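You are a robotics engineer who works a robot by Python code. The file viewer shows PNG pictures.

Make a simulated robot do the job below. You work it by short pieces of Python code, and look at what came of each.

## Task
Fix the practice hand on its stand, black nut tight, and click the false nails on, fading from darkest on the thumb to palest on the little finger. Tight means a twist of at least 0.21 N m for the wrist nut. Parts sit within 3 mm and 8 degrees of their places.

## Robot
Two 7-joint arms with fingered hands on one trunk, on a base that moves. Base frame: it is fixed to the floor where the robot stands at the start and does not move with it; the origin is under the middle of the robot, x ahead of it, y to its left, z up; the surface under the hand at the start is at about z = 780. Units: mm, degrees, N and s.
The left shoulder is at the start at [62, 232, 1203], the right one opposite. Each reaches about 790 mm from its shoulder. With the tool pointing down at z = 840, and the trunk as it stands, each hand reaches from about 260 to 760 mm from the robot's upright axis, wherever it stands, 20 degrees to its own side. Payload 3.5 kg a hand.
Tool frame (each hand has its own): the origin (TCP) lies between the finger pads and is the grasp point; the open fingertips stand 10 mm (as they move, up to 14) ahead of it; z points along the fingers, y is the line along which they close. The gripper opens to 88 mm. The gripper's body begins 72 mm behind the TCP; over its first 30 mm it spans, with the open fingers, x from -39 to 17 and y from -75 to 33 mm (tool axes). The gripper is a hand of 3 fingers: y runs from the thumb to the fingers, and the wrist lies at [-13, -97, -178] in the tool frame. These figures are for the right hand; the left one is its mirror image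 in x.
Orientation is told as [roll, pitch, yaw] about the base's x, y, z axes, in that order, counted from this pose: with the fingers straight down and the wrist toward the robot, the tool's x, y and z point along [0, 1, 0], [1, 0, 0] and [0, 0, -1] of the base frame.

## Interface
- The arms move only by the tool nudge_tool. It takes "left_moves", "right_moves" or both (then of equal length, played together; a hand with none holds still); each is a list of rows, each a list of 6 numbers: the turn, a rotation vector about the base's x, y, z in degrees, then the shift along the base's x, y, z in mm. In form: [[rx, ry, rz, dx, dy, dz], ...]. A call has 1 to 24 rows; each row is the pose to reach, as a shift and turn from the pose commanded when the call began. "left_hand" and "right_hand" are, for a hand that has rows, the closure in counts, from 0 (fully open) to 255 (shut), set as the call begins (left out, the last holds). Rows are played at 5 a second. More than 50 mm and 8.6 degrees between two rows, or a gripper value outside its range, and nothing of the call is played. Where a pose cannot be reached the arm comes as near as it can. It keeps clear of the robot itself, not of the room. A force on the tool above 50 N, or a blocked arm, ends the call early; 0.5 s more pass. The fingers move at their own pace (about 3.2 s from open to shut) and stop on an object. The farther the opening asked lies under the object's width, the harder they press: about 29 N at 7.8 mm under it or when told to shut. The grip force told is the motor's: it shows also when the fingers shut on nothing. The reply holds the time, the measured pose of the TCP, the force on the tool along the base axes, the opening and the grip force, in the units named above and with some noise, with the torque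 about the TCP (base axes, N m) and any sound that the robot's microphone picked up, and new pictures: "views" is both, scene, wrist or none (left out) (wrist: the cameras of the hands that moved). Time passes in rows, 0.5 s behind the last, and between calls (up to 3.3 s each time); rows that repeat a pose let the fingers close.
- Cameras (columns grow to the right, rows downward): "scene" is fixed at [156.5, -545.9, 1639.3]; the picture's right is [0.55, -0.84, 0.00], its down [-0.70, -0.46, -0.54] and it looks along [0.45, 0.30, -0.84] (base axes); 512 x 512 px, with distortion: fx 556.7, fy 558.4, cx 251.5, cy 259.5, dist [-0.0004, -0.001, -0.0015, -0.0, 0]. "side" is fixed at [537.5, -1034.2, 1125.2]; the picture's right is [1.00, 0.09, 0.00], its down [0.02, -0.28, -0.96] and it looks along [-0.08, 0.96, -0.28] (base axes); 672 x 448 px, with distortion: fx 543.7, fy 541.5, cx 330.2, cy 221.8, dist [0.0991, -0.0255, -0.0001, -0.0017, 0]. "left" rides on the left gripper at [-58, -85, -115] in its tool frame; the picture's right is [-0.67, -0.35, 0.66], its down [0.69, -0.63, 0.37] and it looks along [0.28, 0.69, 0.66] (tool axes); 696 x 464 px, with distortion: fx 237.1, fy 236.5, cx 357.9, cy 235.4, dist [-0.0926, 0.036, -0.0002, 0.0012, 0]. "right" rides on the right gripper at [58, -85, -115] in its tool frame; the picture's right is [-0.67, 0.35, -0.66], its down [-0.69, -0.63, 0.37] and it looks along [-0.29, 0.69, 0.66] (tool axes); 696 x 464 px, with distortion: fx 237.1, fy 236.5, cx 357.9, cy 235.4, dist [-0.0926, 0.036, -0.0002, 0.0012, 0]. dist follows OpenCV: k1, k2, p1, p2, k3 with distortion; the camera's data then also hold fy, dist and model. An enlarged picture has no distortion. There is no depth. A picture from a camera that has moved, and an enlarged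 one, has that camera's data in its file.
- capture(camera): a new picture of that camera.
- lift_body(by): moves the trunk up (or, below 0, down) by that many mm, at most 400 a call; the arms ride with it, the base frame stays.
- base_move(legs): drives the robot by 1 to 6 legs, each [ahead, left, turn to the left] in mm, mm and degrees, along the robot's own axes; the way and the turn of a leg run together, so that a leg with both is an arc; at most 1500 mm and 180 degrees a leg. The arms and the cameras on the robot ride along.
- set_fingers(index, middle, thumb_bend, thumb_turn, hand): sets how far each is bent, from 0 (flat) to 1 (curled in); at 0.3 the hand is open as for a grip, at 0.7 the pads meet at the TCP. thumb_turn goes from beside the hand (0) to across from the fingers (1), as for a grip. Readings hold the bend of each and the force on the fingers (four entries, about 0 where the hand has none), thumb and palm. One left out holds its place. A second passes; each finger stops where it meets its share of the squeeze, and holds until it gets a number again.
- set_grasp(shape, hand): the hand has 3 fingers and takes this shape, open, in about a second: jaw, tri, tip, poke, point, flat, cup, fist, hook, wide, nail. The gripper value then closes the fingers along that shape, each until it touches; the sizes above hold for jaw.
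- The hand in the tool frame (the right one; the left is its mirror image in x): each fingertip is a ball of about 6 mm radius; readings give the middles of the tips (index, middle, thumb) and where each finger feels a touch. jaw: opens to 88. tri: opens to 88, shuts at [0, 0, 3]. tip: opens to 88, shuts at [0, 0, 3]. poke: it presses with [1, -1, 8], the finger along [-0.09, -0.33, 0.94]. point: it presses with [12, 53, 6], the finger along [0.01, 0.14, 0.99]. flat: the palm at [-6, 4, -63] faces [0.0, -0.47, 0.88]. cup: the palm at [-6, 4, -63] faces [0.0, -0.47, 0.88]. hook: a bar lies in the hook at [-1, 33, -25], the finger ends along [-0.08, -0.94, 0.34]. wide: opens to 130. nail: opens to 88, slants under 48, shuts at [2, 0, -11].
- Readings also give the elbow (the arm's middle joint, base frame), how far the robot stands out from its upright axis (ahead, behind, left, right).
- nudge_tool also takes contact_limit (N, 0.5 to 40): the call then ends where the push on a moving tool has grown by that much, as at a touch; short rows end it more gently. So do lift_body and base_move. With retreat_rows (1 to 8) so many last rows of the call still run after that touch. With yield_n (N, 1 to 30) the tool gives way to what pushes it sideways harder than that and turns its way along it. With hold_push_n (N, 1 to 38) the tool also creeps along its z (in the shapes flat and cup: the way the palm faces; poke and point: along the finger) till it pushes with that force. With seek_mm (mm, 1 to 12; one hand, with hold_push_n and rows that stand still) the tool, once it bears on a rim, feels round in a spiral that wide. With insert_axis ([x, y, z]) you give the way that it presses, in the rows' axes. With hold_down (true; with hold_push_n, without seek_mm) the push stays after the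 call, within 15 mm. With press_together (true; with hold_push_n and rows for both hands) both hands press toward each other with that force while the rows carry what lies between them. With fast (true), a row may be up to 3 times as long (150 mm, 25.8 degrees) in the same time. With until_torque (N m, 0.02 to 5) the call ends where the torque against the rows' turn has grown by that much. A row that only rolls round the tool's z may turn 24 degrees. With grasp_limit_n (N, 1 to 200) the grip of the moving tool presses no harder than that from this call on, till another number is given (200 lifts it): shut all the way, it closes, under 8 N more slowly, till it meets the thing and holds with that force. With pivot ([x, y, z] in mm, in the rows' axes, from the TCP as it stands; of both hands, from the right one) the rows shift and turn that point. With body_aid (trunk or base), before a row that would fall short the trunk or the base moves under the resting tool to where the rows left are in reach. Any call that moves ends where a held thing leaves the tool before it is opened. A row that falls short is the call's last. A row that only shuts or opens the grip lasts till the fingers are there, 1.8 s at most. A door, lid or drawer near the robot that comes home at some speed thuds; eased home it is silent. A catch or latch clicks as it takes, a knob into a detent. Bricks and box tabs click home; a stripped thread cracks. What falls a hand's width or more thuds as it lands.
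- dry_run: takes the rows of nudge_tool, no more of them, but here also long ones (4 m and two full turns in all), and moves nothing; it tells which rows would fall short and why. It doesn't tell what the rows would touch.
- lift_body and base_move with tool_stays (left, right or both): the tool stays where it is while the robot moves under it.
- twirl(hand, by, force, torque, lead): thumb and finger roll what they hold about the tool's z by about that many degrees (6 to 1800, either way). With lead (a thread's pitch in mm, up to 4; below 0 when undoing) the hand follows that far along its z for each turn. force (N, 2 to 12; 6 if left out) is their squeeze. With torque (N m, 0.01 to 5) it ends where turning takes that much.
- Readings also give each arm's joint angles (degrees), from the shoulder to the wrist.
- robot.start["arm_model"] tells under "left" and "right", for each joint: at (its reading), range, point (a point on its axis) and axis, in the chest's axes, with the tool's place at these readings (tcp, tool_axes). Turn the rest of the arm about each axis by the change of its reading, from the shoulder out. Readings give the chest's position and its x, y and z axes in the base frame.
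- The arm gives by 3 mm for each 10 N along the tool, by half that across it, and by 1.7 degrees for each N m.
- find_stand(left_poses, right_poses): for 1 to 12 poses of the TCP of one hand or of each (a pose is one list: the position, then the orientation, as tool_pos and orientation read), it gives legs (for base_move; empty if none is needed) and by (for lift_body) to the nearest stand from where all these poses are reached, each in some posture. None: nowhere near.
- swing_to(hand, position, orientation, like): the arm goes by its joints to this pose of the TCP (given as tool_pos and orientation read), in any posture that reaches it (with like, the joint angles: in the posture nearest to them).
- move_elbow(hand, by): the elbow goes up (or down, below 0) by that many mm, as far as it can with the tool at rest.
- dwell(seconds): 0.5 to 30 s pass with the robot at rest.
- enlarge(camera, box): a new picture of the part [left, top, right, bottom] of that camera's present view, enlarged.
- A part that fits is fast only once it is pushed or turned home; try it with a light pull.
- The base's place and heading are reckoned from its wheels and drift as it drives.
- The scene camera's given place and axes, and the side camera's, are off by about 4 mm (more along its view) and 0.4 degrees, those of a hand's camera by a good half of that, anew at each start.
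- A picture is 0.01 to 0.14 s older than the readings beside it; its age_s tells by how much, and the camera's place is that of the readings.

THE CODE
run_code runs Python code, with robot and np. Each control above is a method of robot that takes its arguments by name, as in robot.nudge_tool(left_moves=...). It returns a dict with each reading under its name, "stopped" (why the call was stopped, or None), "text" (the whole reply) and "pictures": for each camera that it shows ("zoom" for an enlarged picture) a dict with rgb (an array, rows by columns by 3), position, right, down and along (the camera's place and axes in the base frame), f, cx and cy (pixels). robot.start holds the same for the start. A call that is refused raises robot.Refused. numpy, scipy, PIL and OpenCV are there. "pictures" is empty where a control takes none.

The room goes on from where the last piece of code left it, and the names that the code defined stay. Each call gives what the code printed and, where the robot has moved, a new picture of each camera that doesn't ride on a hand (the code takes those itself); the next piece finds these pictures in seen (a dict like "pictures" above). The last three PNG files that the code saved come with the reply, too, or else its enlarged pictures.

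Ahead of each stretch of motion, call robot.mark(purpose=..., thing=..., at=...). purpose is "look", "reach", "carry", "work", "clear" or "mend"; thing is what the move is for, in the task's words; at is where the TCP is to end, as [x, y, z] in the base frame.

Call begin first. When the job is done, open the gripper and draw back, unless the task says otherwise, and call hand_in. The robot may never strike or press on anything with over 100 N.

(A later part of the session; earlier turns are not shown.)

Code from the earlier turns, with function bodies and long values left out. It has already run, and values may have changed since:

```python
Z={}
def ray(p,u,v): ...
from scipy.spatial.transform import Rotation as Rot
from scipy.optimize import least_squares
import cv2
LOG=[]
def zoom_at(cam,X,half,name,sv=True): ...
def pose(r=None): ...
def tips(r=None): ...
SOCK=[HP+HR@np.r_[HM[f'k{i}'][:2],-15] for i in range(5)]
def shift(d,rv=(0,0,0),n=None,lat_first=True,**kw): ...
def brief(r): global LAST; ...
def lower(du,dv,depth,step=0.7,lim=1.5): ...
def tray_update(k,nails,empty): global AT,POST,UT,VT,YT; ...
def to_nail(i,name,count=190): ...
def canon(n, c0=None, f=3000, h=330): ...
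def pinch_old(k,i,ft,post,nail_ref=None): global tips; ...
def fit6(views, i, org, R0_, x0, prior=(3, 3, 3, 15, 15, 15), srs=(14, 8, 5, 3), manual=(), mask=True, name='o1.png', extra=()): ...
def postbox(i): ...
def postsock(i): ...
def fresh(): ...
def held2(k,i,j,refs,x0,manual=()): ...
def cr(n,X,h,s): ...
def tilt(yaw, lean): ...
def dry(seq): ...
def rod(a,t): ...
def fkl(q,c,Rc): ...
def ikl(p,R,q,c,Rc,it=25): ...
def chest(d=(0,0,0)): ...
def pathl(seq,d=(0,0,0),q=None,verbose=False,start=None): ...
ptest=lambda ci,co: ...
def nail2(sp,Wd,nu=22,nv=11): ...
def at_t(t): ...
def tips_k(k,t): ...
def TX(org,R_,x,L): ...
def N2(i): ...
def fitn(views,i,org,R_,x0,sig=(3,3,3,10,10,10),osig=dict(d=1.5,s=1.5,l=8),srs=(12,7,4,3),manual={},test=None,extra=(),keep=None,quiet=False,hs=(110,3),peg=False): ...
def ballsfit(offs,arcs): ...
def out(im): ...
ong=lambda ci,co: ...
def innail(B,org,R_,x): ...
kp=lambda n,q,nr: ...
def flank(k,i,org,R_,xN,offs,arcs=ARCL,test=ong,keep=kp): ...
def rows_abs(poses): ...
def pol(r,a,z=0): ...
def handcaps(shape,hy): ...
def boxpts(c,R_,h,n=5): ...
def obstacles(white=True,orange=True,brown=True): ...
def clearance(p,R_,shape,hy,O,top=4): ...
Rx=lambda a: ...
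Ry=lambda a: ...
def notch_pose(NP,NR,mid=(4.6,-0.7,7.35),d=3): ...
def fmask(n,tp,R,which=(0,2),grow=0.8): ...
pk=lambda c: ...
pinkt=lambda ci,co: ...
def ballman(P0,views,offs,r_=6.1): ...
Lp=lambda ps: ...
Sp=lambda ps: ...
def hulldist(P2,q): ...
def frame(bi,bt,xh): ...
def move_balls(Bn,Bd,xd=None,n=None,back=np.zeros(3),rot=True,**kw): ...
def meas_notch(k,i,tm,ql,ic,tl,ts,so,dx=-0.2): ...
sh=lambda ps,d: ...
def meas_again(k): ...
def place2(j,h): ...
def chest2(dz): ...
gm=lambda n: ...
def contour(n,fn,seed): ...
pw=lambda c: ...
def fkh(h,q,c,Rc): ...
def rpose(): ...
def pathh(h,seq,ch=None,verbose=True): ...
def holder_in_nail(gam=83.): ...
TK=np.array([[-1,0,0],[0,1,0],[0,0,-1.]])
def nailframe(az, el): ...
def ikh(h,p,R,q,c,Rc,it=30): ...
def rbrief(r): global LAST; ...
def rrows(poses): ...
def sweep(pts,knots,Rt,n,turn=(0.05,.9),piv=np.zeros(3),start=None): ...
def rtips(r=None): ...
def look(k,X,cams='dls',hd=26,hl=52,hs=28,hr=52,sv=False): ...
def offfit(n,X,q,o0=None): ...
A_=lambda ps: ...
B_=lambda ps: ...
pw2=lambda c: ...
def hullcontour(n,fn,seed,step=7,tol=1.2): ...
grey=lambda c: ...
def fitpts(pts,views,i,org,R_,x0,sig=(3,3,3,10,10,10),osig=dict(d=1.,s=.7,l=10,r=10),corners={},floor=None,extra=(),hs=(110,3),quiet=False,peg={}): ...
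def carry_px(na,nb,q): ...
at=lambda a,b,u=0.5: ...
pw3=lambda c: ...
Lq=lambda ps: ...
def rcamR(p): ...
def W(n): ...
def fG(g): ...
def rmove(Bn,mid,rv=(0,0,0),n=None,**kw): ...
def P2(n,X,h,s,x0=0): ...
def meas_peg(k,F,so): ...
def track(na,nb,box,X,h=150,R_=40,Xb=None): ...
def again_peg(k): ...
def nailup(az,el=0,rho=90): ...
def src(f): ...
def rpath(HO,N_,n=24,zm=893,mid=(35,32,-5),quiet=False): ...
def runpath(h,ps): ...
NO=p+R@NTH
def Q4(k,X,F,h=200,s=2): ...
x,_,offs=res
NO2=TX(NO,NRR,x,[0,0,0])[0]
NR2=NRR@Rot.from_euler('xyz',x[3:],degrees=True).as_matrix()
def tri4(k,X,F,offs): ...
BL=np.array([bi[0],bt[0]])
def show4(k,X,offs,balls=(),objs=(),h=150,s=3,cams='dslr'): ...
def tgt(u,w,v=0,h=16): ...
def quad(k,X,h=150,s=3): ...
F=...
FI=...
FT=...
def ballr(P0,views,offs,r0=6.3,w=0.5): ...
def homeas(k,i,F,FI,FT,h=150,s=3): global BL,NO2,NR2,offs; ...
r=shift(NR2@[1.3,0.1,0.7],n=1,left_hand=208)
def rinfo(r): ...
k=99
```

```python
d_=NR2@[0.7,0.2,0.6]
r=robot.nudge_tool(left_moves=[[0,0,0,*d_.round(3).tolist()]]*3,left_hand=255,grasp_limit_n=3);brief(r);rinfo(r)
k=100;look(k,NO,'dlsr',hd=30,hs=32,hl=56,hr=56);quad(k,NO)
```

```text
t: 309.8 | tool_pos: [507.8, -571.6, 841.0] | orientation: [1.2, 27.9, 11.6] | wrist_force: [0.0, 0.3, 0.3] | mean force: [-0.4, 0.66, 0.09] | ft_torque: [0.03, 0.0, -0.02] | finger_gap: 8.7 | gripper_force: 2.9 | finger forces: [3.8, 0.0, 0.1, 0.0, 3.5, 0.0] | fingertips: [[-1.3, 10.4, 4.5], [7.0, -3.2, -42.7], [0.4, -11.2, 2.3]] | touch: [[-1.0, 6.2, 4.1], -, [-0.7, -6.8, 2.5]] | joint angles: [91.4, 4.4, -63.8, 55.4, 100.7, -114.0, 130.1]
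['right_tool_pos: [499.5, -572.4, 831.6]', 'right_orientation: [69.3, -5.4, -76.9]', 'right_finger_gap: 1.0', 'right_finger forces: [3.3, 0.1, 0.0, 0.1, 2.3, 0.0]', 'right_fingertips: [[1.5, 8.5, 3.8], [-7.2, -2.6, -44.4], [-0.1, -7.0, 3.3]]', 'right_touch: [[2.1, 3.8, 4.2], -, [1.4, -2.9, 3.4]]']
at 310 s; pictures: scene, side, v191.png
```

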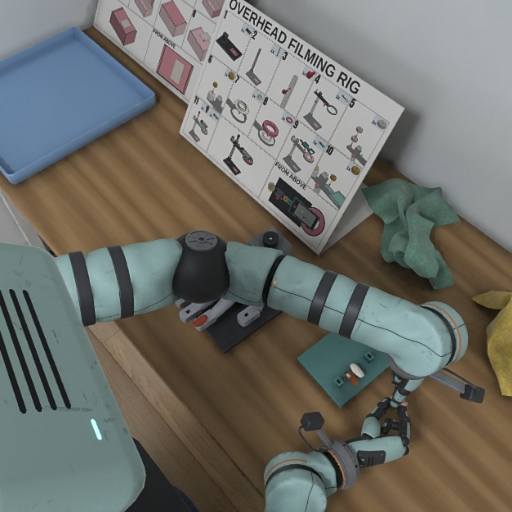

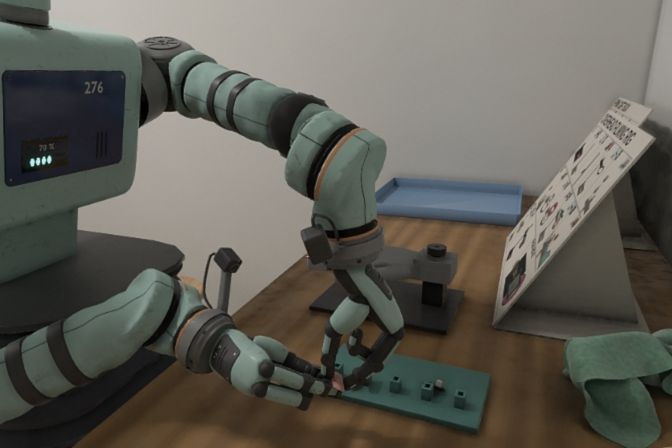

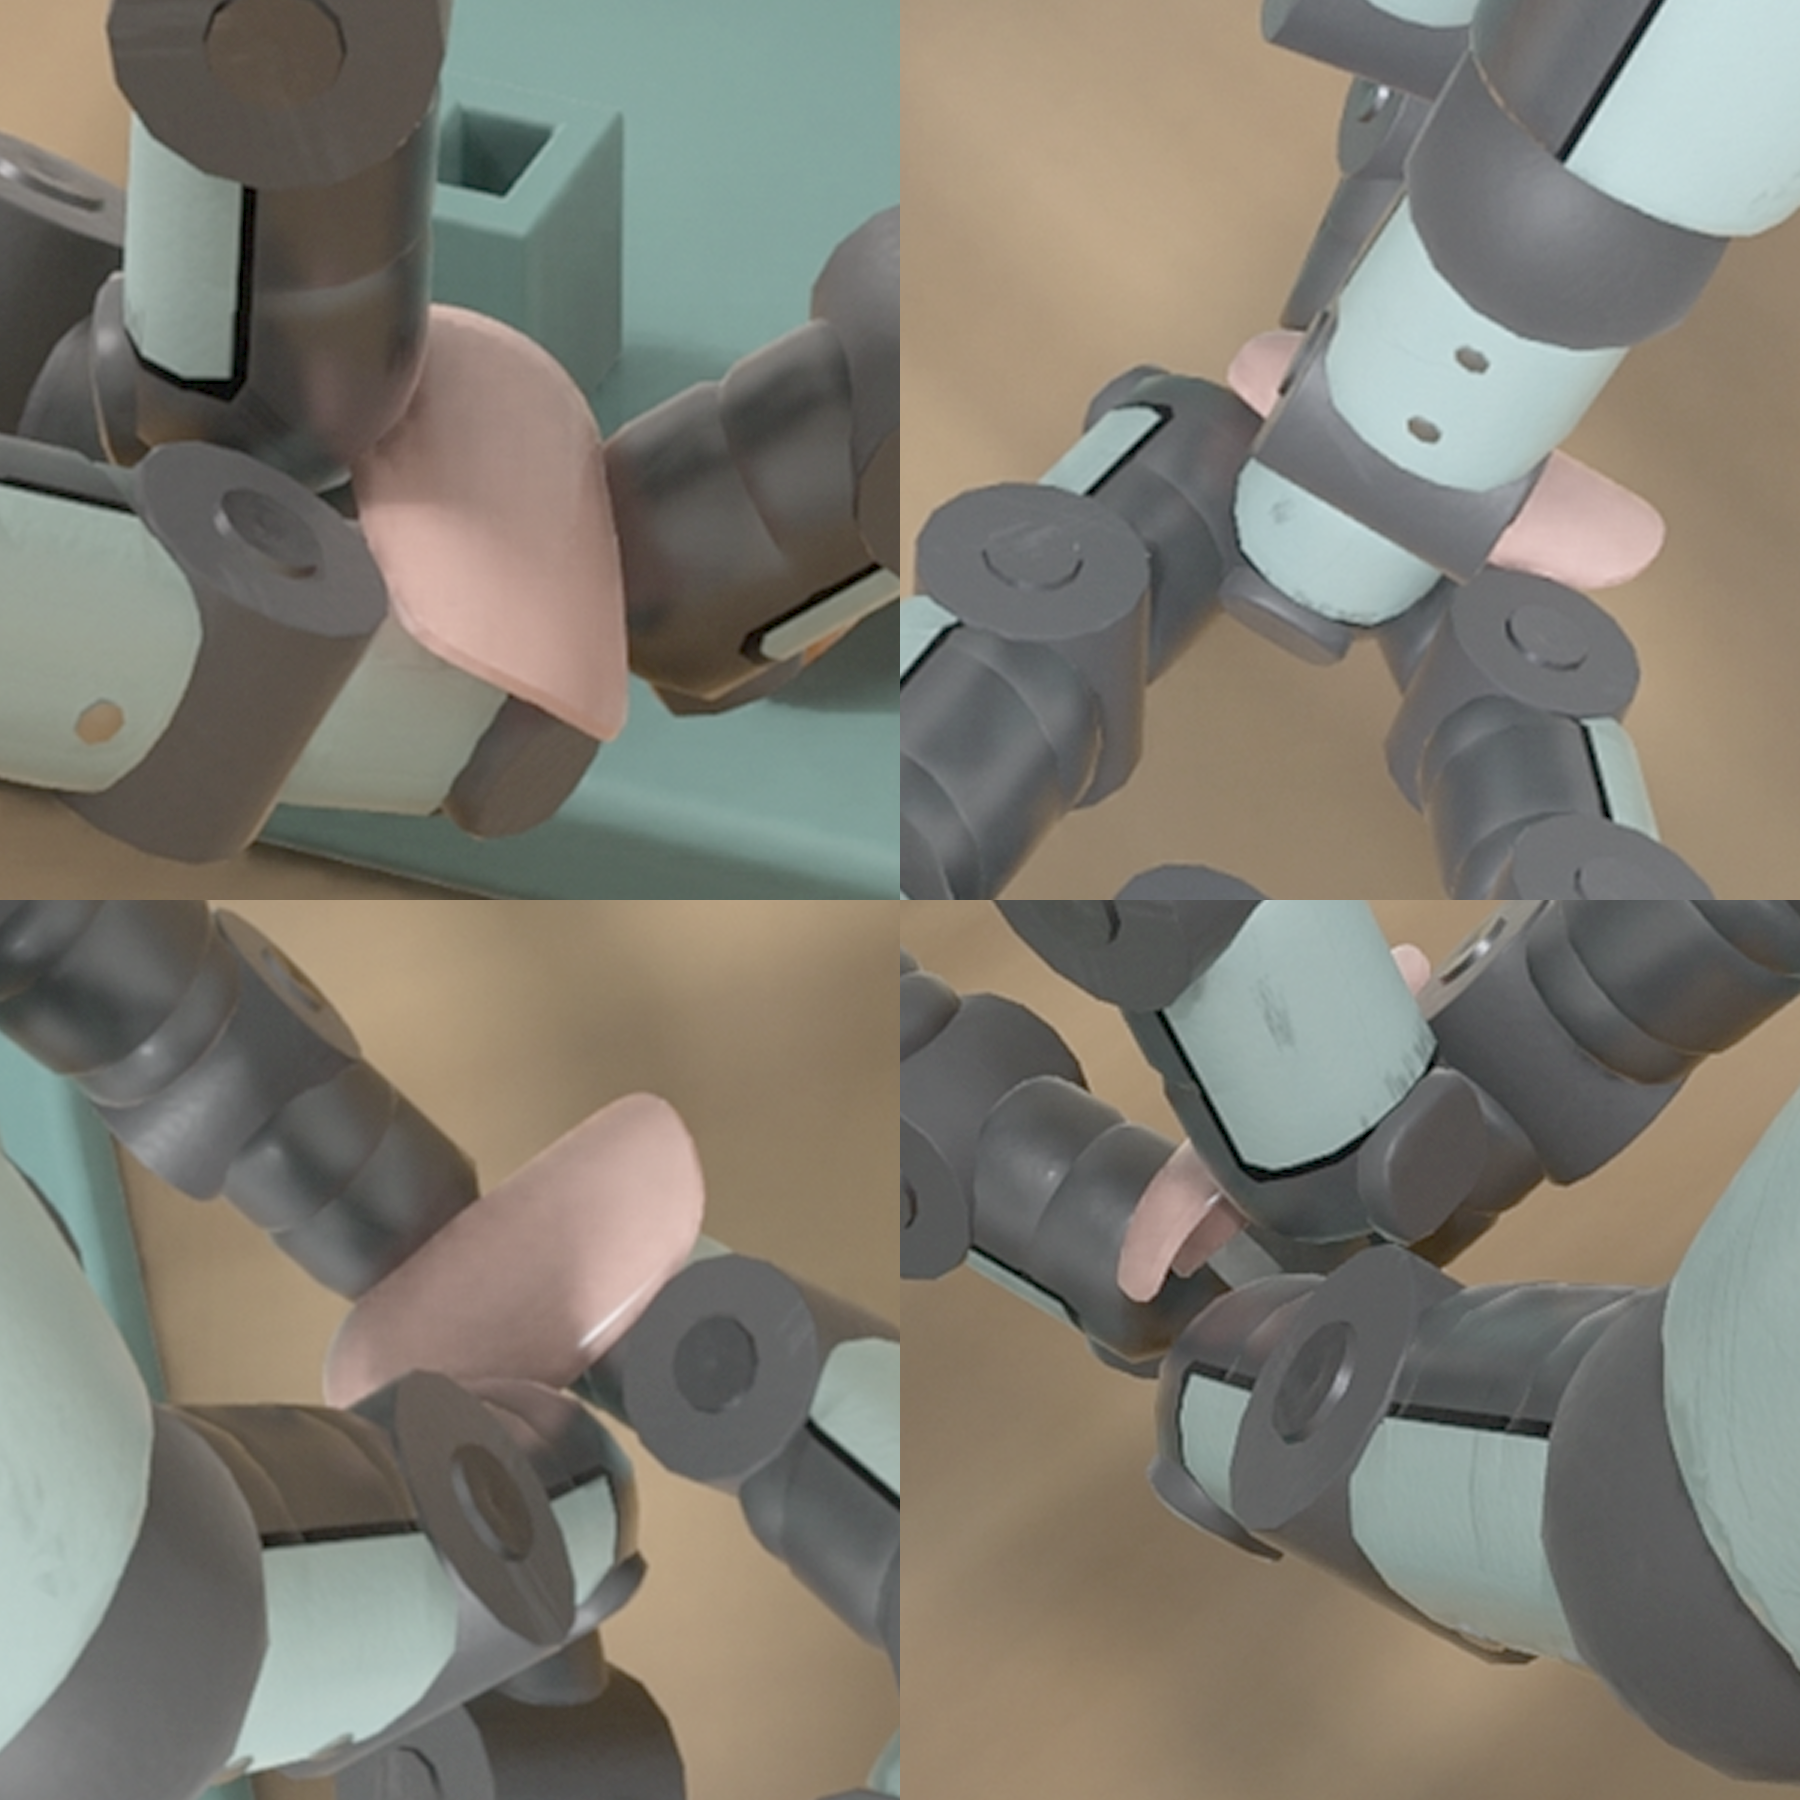

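```python
def rrelease(cnt=218):
    st=[(0,0,-.12),(0,0,-.5),(0,0,-1.8),(0,-.5,-4.5),(0,-4,-8),(0,-13,-11),(0,-26,-12),(0,-38,-12),(0,-44,-12)]
    robot.mark(purpose='clear',thing='false nail',at=(rpose()[0]+NR2@st[-1]).round(1).tolist())
    r=robot.nudge_tool(right_moves=[[0,0,0,*(NR2@s_).round(3).tolist()] for s_ in st],right_hand=cnt);rbrief(r);brief(r);return r
r=rrelease()
k=101;look(k,NO,'dlsr',hd=30,hs=32,hl=56,hr=46);quad(k,NO)
```

```text
t: 312.9 | tool_pos: [456.2, -580.7, 844.1] | orientation: [69.3, -5.4, -76.9] | wrist_force: [-0.7, 0.2, -0.1] | ft_torque: [-0.01, -0.02, 0.0] | finger_gap: 11.2 | gripper_force: 0.0 | finger forces: [0.0, 0.0, 0.0, 0.0, 0.0, 0.0] | fingertips: [[0.4, 12.7, 3.6], [-7.8, -3.8, -38.0], [-0.3, -13.9, 3.3]] | joint angles: [4.3, 15.1, -32.5, 128.2, 109.5, 72.9, -73.5] | elbow: [13.9, -628.2, 800.0]
t: 312.9 | tool_pos: [507.8, -571.8, 841.1] | orientation: [1.2, 27.9, 11.7] | wrist_force: [0.1, 0.3, -0.1] | ft_torque: [0.0, 0.01, 0.01] | finger_gap: 8.1 | gripper_force: 3.0 | finger forces: [2.0, 0.0, 0.1, 0.1, 2.1, 0.1] | fingertips: [[-0.6, 7.0, 3.9], [7.6, -3.0, -44.7], [-1.6, -8.7, 1.4]] | touch: [[-2.2, 2.4, 3.3], -, [-1.2, -5.4, 3.2]] | joint angles: [91.5, 4.5, -63.8, 55.5, 100.9, -114.2, 130.2] | right joints allow a turn about the tool's z of: [60.0, -360.0]
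at 313 s; pictures: scene, side, v192.png
```

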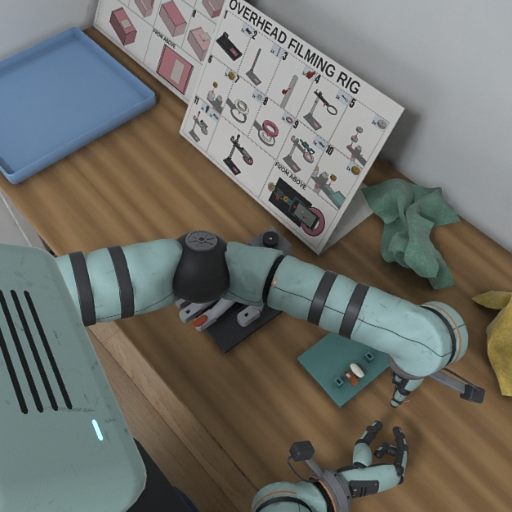

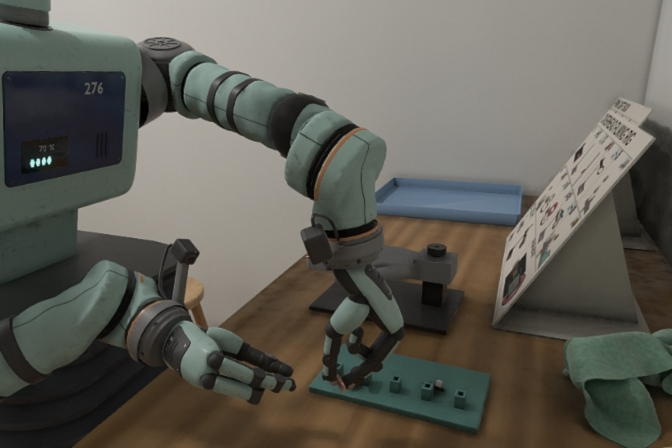

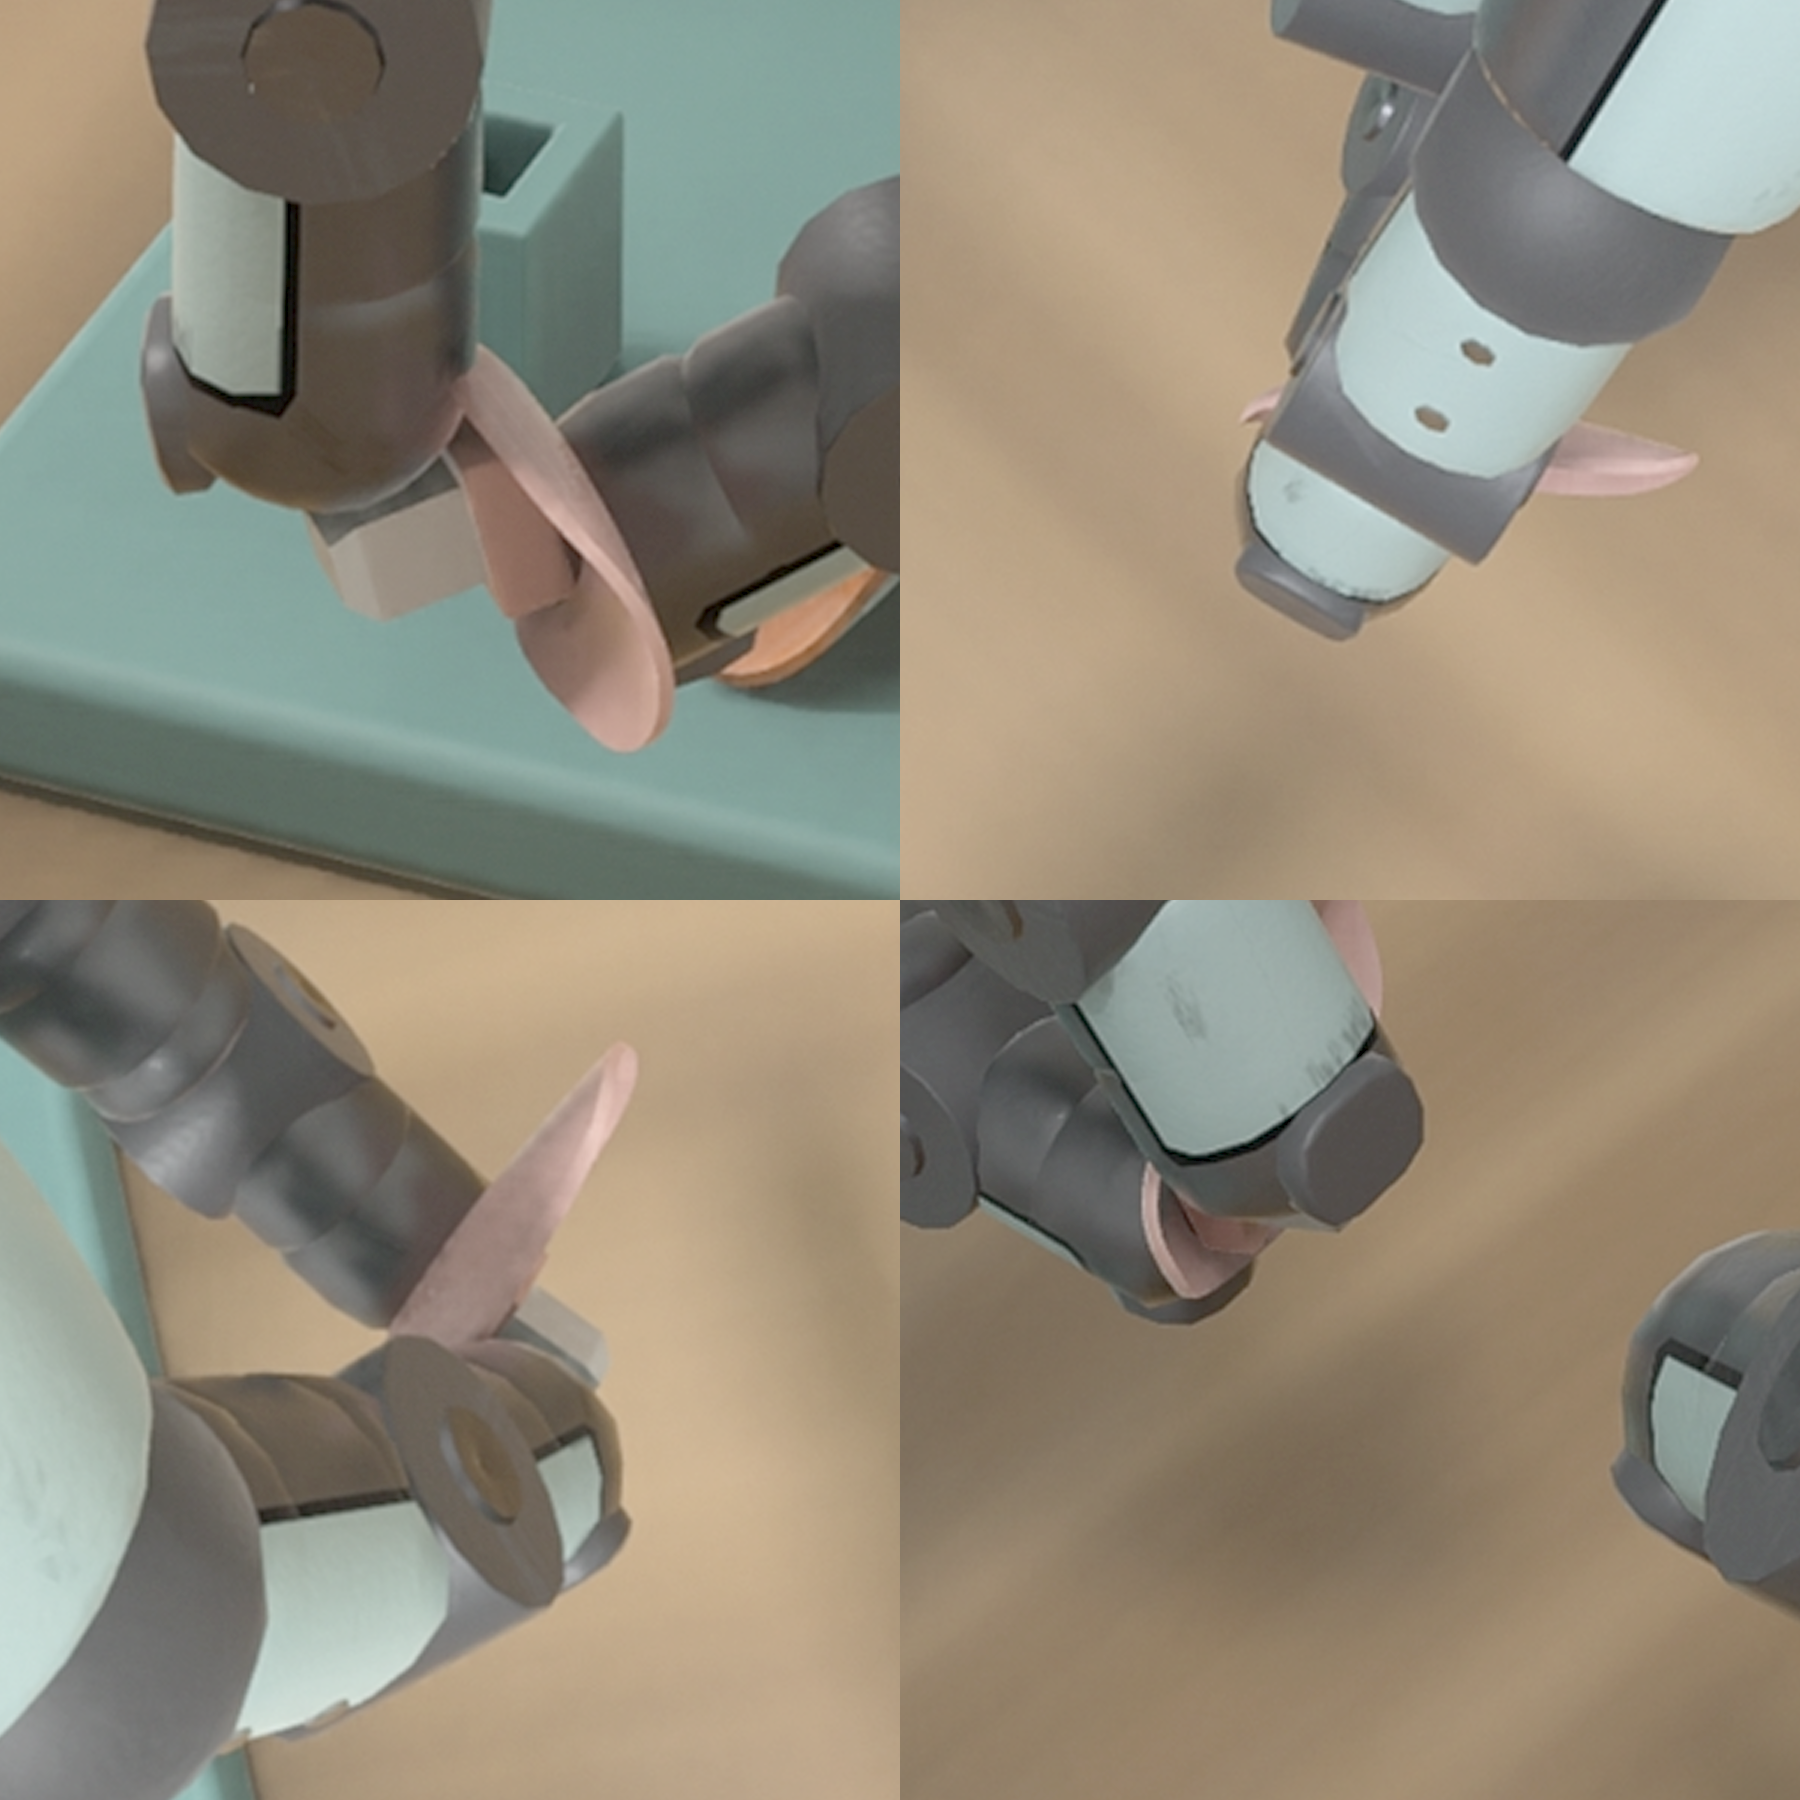

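```python
F=dict(d=[(482,345),(520,380),(560,430),(600,500),(640,580),(668,660),(672,720),(650,745),(622,751),(580,728),(540,680),(518,630)],
s=[(1241,415),(1255,400),(1600,425),(1650,440),(1698,458),(1690,472),(1650,490),(1600,496),(1550,492)],
l=[(625,1042),(638,1065),(630,1100),(595,1165),(545,1260),(395,1320),(430,1260),(490,1185),(550,1115),(600,1062)],
r=[(1143,1190),(1148,1240),(1170,1285),(1190,1298),(1230,1282),(1383,985),(1378,940)])
FI=dict(d=[(575,410),(620,378),(700,650)],l=[(295,1275),(325,1305),(370,1328),(480,1178)],r=[(1120,1287),(1160,1303)])
FT=dict(d=[(470,385),(450,440),(410,485),(360,510),(300,510),(240,490),(195,455)],l=[(500,1340),(550,1355),(600,1400),(622,1450)],r=[(1200,1210),(1250,1222),(1290,1220)],s=[(1235,500),(1240,540),(1380,612),(1420,595)])
NR2_0,NO2_0=NR2.copy(),NO2.copy()
NR2=NR2@Rx(-55)@Ry(-10);NO2=NO2+NR2_0@[0,-1,-2]
pts=Q4(k,NO,F,150,3);x,_,offs=fitpts(pts,{n:np.array({'d':(-.8,2.1),'s':(-2,0),'l':(5,5),'r':(-36,-49)}[n[0]],float) for n in pts},3,NO2,NR2,[0]*6,(3,3,3,25,25,25),{'d':1.5,'s':1.5,'l':10,'r':20},quiet=True)
NO2=TX(NO2,NR2,x,[0,0,0])[0];NR2=NR2@Rot.from_euler('xyz',x[3:],degrees=True).as_matrix()
homeas(k,3,F,FI,FT)
for r_ in LOG:
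    f=r_.get('left_finger forces')
    if f is not None and r_['t']>110 and max(f)>0.4: print(r_['t'],r_['left_shape'],'gap',r_['left_finger_gap'],'gf',r_['left_gripper_force'],f[0],f[4],r_['left_fingertips'][0],r_['left_fingertips'][2],r_.get('left_touch'),np.round(r_['left_tool_pos']))
```

```text
nail [ 2.26 -2.22  0.89  7.02 -1.29 -4.52] peg tip [ 2.45 -1.5  -5.06] cost 13.8 {'d101_n': [-0.9, 2.4], 's101_n': [-1.6, 0.0], 'l101_n': [3.2, 6.4], 'r101_n': [-36.4, -57.2]}
nail [ 0.06 -0.05 -0.    0.01 -0.   -0.01] peg tip [ 0.06 -0.05 -6.  ] cost 13.4 {'d101_n': [-0.9, 2.5], 's101_n': [-1.8, -0.0], 'l101_n': [3.0, 6.5], 'r101_n': [-36.5, -56.6]}
(np.float64(5.87), np.float64(0.44)) (np.float64(6.66), np.float64(0.52)) 
balls in nail [[ 0.08  4.99  8.4 ]
 [-2.6  -7.09 -3.57]] 
read [[-0.92  6.22  6.12]
 [-1.58 -6.1  -3.95]]
balls in tool [[-0.67  7.98  3.85]
 [-0.1  -9.22  3.08]] nail in tool [-2.14 -1.52  5.61] [-48.04 -11.81   3.18]
152.7 tip gap 6.2 gf 9.1 4.1 3.6 [-3.9, -0.8, 1.6] [1.5, -13.5, 1.2] [[-6.9, -4.3, 1.9], None, [-2.5, -13.3, 0.4]] [ 626. -254.  876.]
160.9 tri gap 15.9 gf 29.2 17.9 28.3 [-6.2, 14.6, 3.4] [0.1, -16.8, 2.3] [[-4.3, 13.0, 4.1], [3.4, 12.1, 2.4], [-0.7, -13.9, 2.6]] [ 628. -273.  874.]
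166.7 tri gap 16.4 gf 28.7 16.4 26.2 [-5.8, 15.4, 3.7] [2.1, -16.5, 2.4] [[-3.5, 14.3, 4.6], [5.8, 12.2, 3.7], [1.8, -13.8, 2.6]] [ 628. -273.  874.]
168.5 tri gap 15.3 gf 29.0 11.1 23.4 [-12.2, 14.6, 3.9] [2.5, -14.8, 1.0] [[-11.0, 11.9, 4.2], [8.1, 10.5, 3.2], [0.9, -13.1, 0.8]] [ 627. -272.  873.]
172.8 tri gap 16.2 gf 29.3 17.4 28.9 [-5.0, 16.8, 4.0] [-3.2, -16.2, 2.5] [[-4.0, 13.7, 3.5], [7.4, 11.7, 3.4], [-2.4, -13.0, 1.9]] [ 629. -274.  873.]
180.8 tri gap 11.6 gf 6.8 3.3 6.7 [-7.0, 13.9, 3.4] [-0.5, -11.0, 2.3] [[-6.4, 8.8, 2.8], [5.5, 6.8, 1.4], [-1.5, -7.1, 2.3]] [ 565. -507.  807.]
196.7 tip gap 10.8 gf 4.0 3.8 4.3 [-0.3, 11.3, 3.1] [0.1, -11.0, 1.8] [[-1.4, 6.7, 3.6], None, [-0.1, -7.7, 3.5]] [ 629. -530.  807.]
197.6 tip gap 10.9 gf 3.9 3.9 3.9 [-0.3, 11.3, 3.1] [0.1, -11.0, 1.8] [[-1.3, 6.6, 2.9], None, [0.1, -5.1, 3.5]] [ 629. -530.  811.]
203.0 tip gap 8.6 gf 4.0 4.2 4.2 [-1.6, 11.5, 3.2] [0.8, -10.7, 2.3] [[-1.1, 6.7, 2.8], None, [-1.3, -6.7, 2.7]] [ 450. -256.  867.]
203.7 tip gap 8.7 gf 3.8 4.2 4.2 [-1.6, 11.5, 3.2] [0.2, -9.9, 3.4] [[-1.1, 6.9, 2.8], None, [-0.5, -6.7, 3.3]] [ 449. -259.  859.]
204.3 tip gap 9.4 gf 4.3 4.2 4.2 [-1.6, 11.5, 3.2] [-0.2, -10.7, 2.1] [[-0.8, 6.7, 3.2], None, [-0.9, -7.3, 3.2]] [ 449. -260.  860.]
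206.5 tip gap 10.2 gf 3.6 4.7 5.2 [-1.6, 11.5, 3.2] [-1.2, -11.1, 1.7] [[-0.5, 6.9, 4.3], None, [-1.1, -7.0, 4.7]] [ 450. -259.  854.]
219.1 tip gap 8.9 gf 3.7 4.9 3.8 [-0.2, 11.5, 3.6] [-0.2, -11.8, 2.6] [[-1.4, 7.5, 4.3], None, [0.1, -6.5, 3.4]] [ 499. -487.  806.]
225.1 tip gap 9.0 gf 4.0 3.0 3.3 [-1.7, 9.4, 3.1] [-0.3, -12.2, 2.9] [[-1.1, 5.9, 0.7], None, [-0.9, -6.9, 2.3]] [ 498. -489.  806.]
226.2 tip gap 6.6 gf 4.0 3.1 3.1 [-1.3, 9.1, 4.2] [0.1, -11.0, 2.2] [[-1.9, 4.8, 0.4], None, [-1.3, -7.0, 1.3]] [ 498. -488.  810.]
226.9 tip gap 9.8 gf 0.1 0.5 0.0 [-0.5, 11.3, 3.2] [0.0, -13.2, 3.0] [[-1.6, 6.6, 7.0], None, None] [ 497. -486.  810.]
232.9 tip gap 7.6 gf 1.6 2.0 2.1 [-0.3, 10.9, 4.3] [0.2, -11.5, 3.5] [[-1.3, 7.2, 3.0], None, [-1.0, -5.6, 2.2]] [ 596. -518.  806.]
233.7 tip gap 8.1 gf 2.1 2.1 2.1 [-0.3, 10.9, 4.3] [0.0, -11.2, 1.7] [[-0.7, 7.6, 2.9], None, [-0.4, -5.9, 0.6]] [ 596. -517.  810.]
234.5 tip gap 8.1 gf 1.3 2.1 2.1 [-0.3, 10.9, 4.3] [0.0, -11.2, 1.7] [[-1.0, 7.9, 3.0], None, [-1.4, -5.8, 1.1]] [ 598. -517.  816.]
239.5 tip gap 8.1 gf 1.2 2.0 1.9 [-0.3, 10.9, 4.3] [0.0, -11.2, 1.7] [[-1.0, 6.7, 3.3], None, [-0.9, -5.9, 0.9]] [ 465. -206.  862.]
240.4 tip gap 8.1 gf 1.3 2.0 2.0 [-0.3, 10.9, 4.3] [0.0, -11.2, 1.7] [[-0.7, 7.4, 3.1], None, [-1.4, -5.9, 0.4]] [ 466. -208.  858.]
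242.1 tip gap 8.2 gf 1.3 0.8 2.7 [-0.2, 10.0, 4.1] [-0.3, -9.7, 1.7] [[-0.6, 6.1, 0.3], None, [0.0, -7.6, 5.1]] [ 464. -210.  855.]
246.4 tip gap 7.0 gf 1.4 1.4 1.4 [-0.2, 10.0, 4.1] [-0.3, -9.7, 1.7] [[-1.1, 5.6, 0.8], None, [-1.5, -4.8, 0.3]] [ 544. -454.  806.]
247.7 tip gap 7.0 gf 1.6 1.8 2.5 [-0.2, 10.0, 4.1] [-0.3, -9.7, 1.7] [[-1.9, 7.4, 4.0], None, [-2.4, -8.8, 5.1]] [ 545. -452.  799.]
249.2 tip gap 26.4 gf 0.9 0.0 1.6 [0.2, 18.1, 4.2] [0.5, -21.9, 2.2] [None, None, [-4.0, -25.1, 10.0]] [ 545. -452.  798.]
255.2 tip gap 25.2 gf 2.0 1.3 1.4 [-0.4, 18.7, 2.8] [0.1, -16.3, 1.6] [[1.5, 14.5, 5.2], None, [-1.7, -12.6, 1.4]] [ 539. -453.  800.]
275.3 nail gap 20.8 gf 2.1 1.9 2.0 [-2.1, 16.0, -9.4] [-1.2, -19.5, -11.4] [[-0.9, 11.5, -5.1], None, [-1.8, -14.9, -4.9]] [ 536. -442.  793.]
276.0 nail gap 20.8 gf 1.5 2.4 2.4 [-2.1, 16.0, -9.4] [-0.9, -17.5, -11.4] [[-0.6, 13.1, -5.2], None, [-2.5, -13.7, -5.4]] [ 537. -442.  796.]
309.8 tip gap 8.7 gf 2.9 3.8 3.5 [-1.3, 10.4, 4.5] [0.4, -11.2, 2.3] [[-1.0, 6.2, 4.1], None, [-0.7, -6.8, 2.5]] [ 508. -572.  841.]
312.9 tip gap 8.1 gf 3.0 2.0 2.1 [-0.6, 7.0, 3.9] [-1.6, -8.7, 1.4] [[-2.2, 2.4, 3.3], None, [-1.2, -5.4, 3.2]] [ 508. -572.  841.]
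312.9 tip gap 8.1 gf 3.0 2.0 2.1 [-0.6, 7.0, 3.9] [-1.6, -8.7, 1.4] [[-2.2, 2.4, 3.3], None, [-1.2, -5.4, 3.2]] [ 508. -572.  841.]
at 313 s; pictures: v193.png
```

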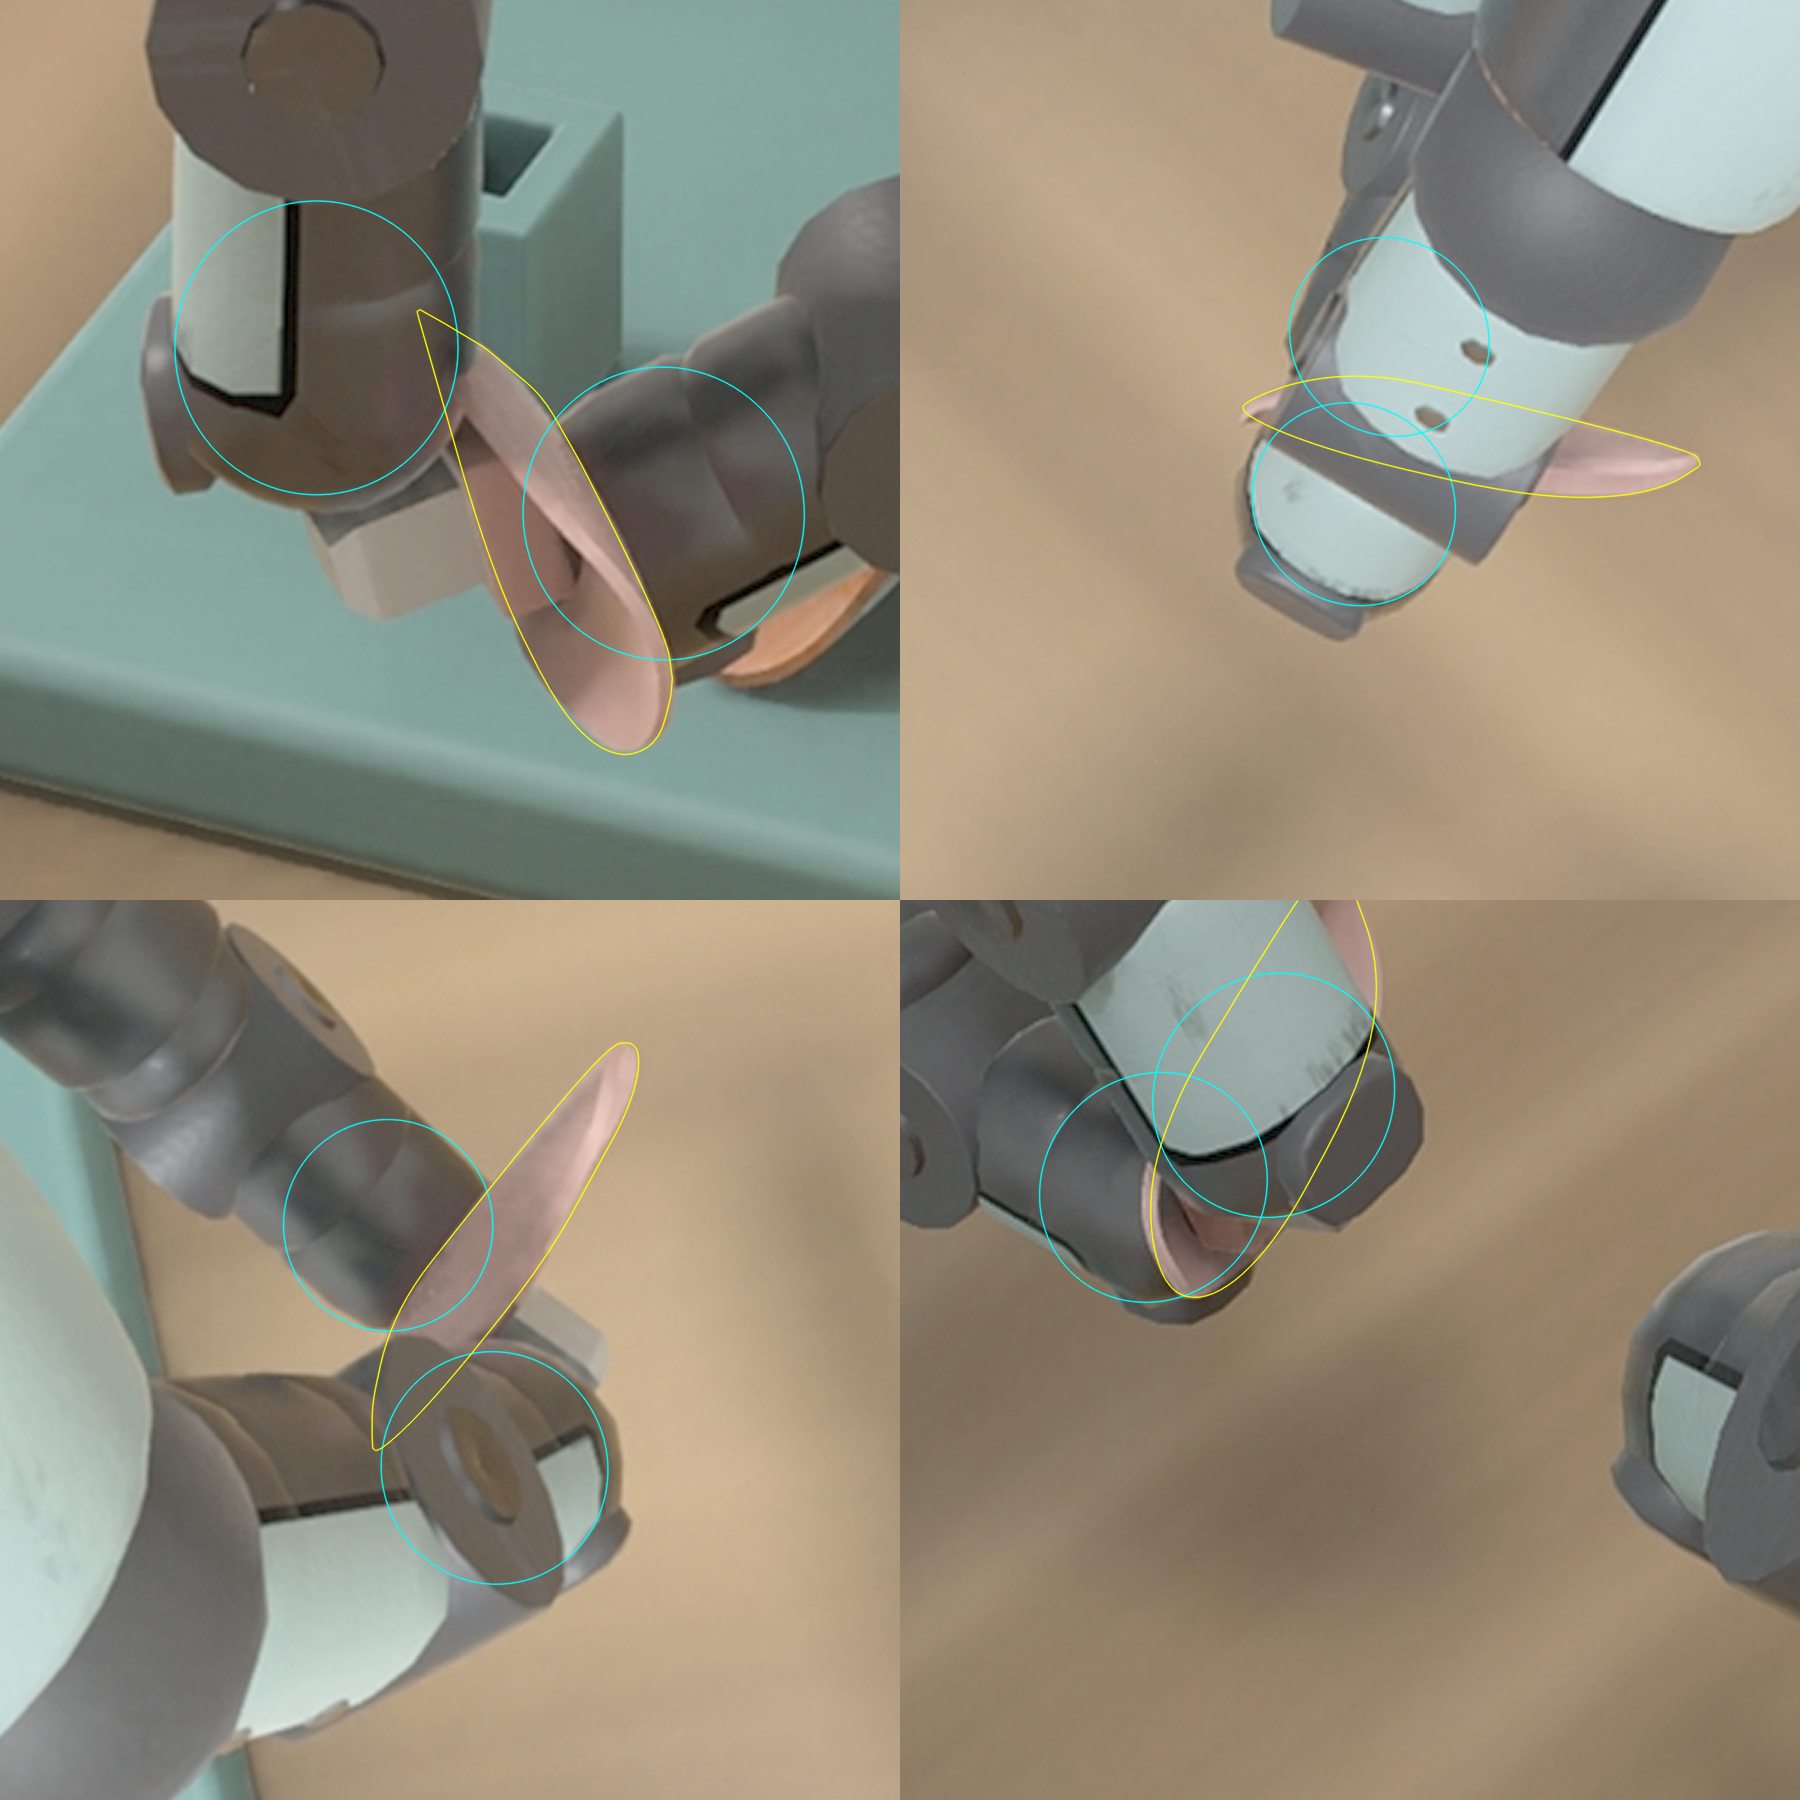

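```python
zoom_at('side',SOCK[2],26,'d101_f',sv=False);zoom_at('scene',SOCK[1]*.5+SOCK[2]*.5,24,'s101_f',sv=False)
out(cv2.resize(Z['d101_f']['rgb'],None,fx=2.5,fy=2.5,interpolation=cv2.INTER_CUBIC));out(cv2.resize(Z['s101_f']['rgb'],None,fx=2,fy=2,interpolation=cv2.INTER_CUBIC))
```

```text
at 313 s; pictures: v194.png, v195.png
```

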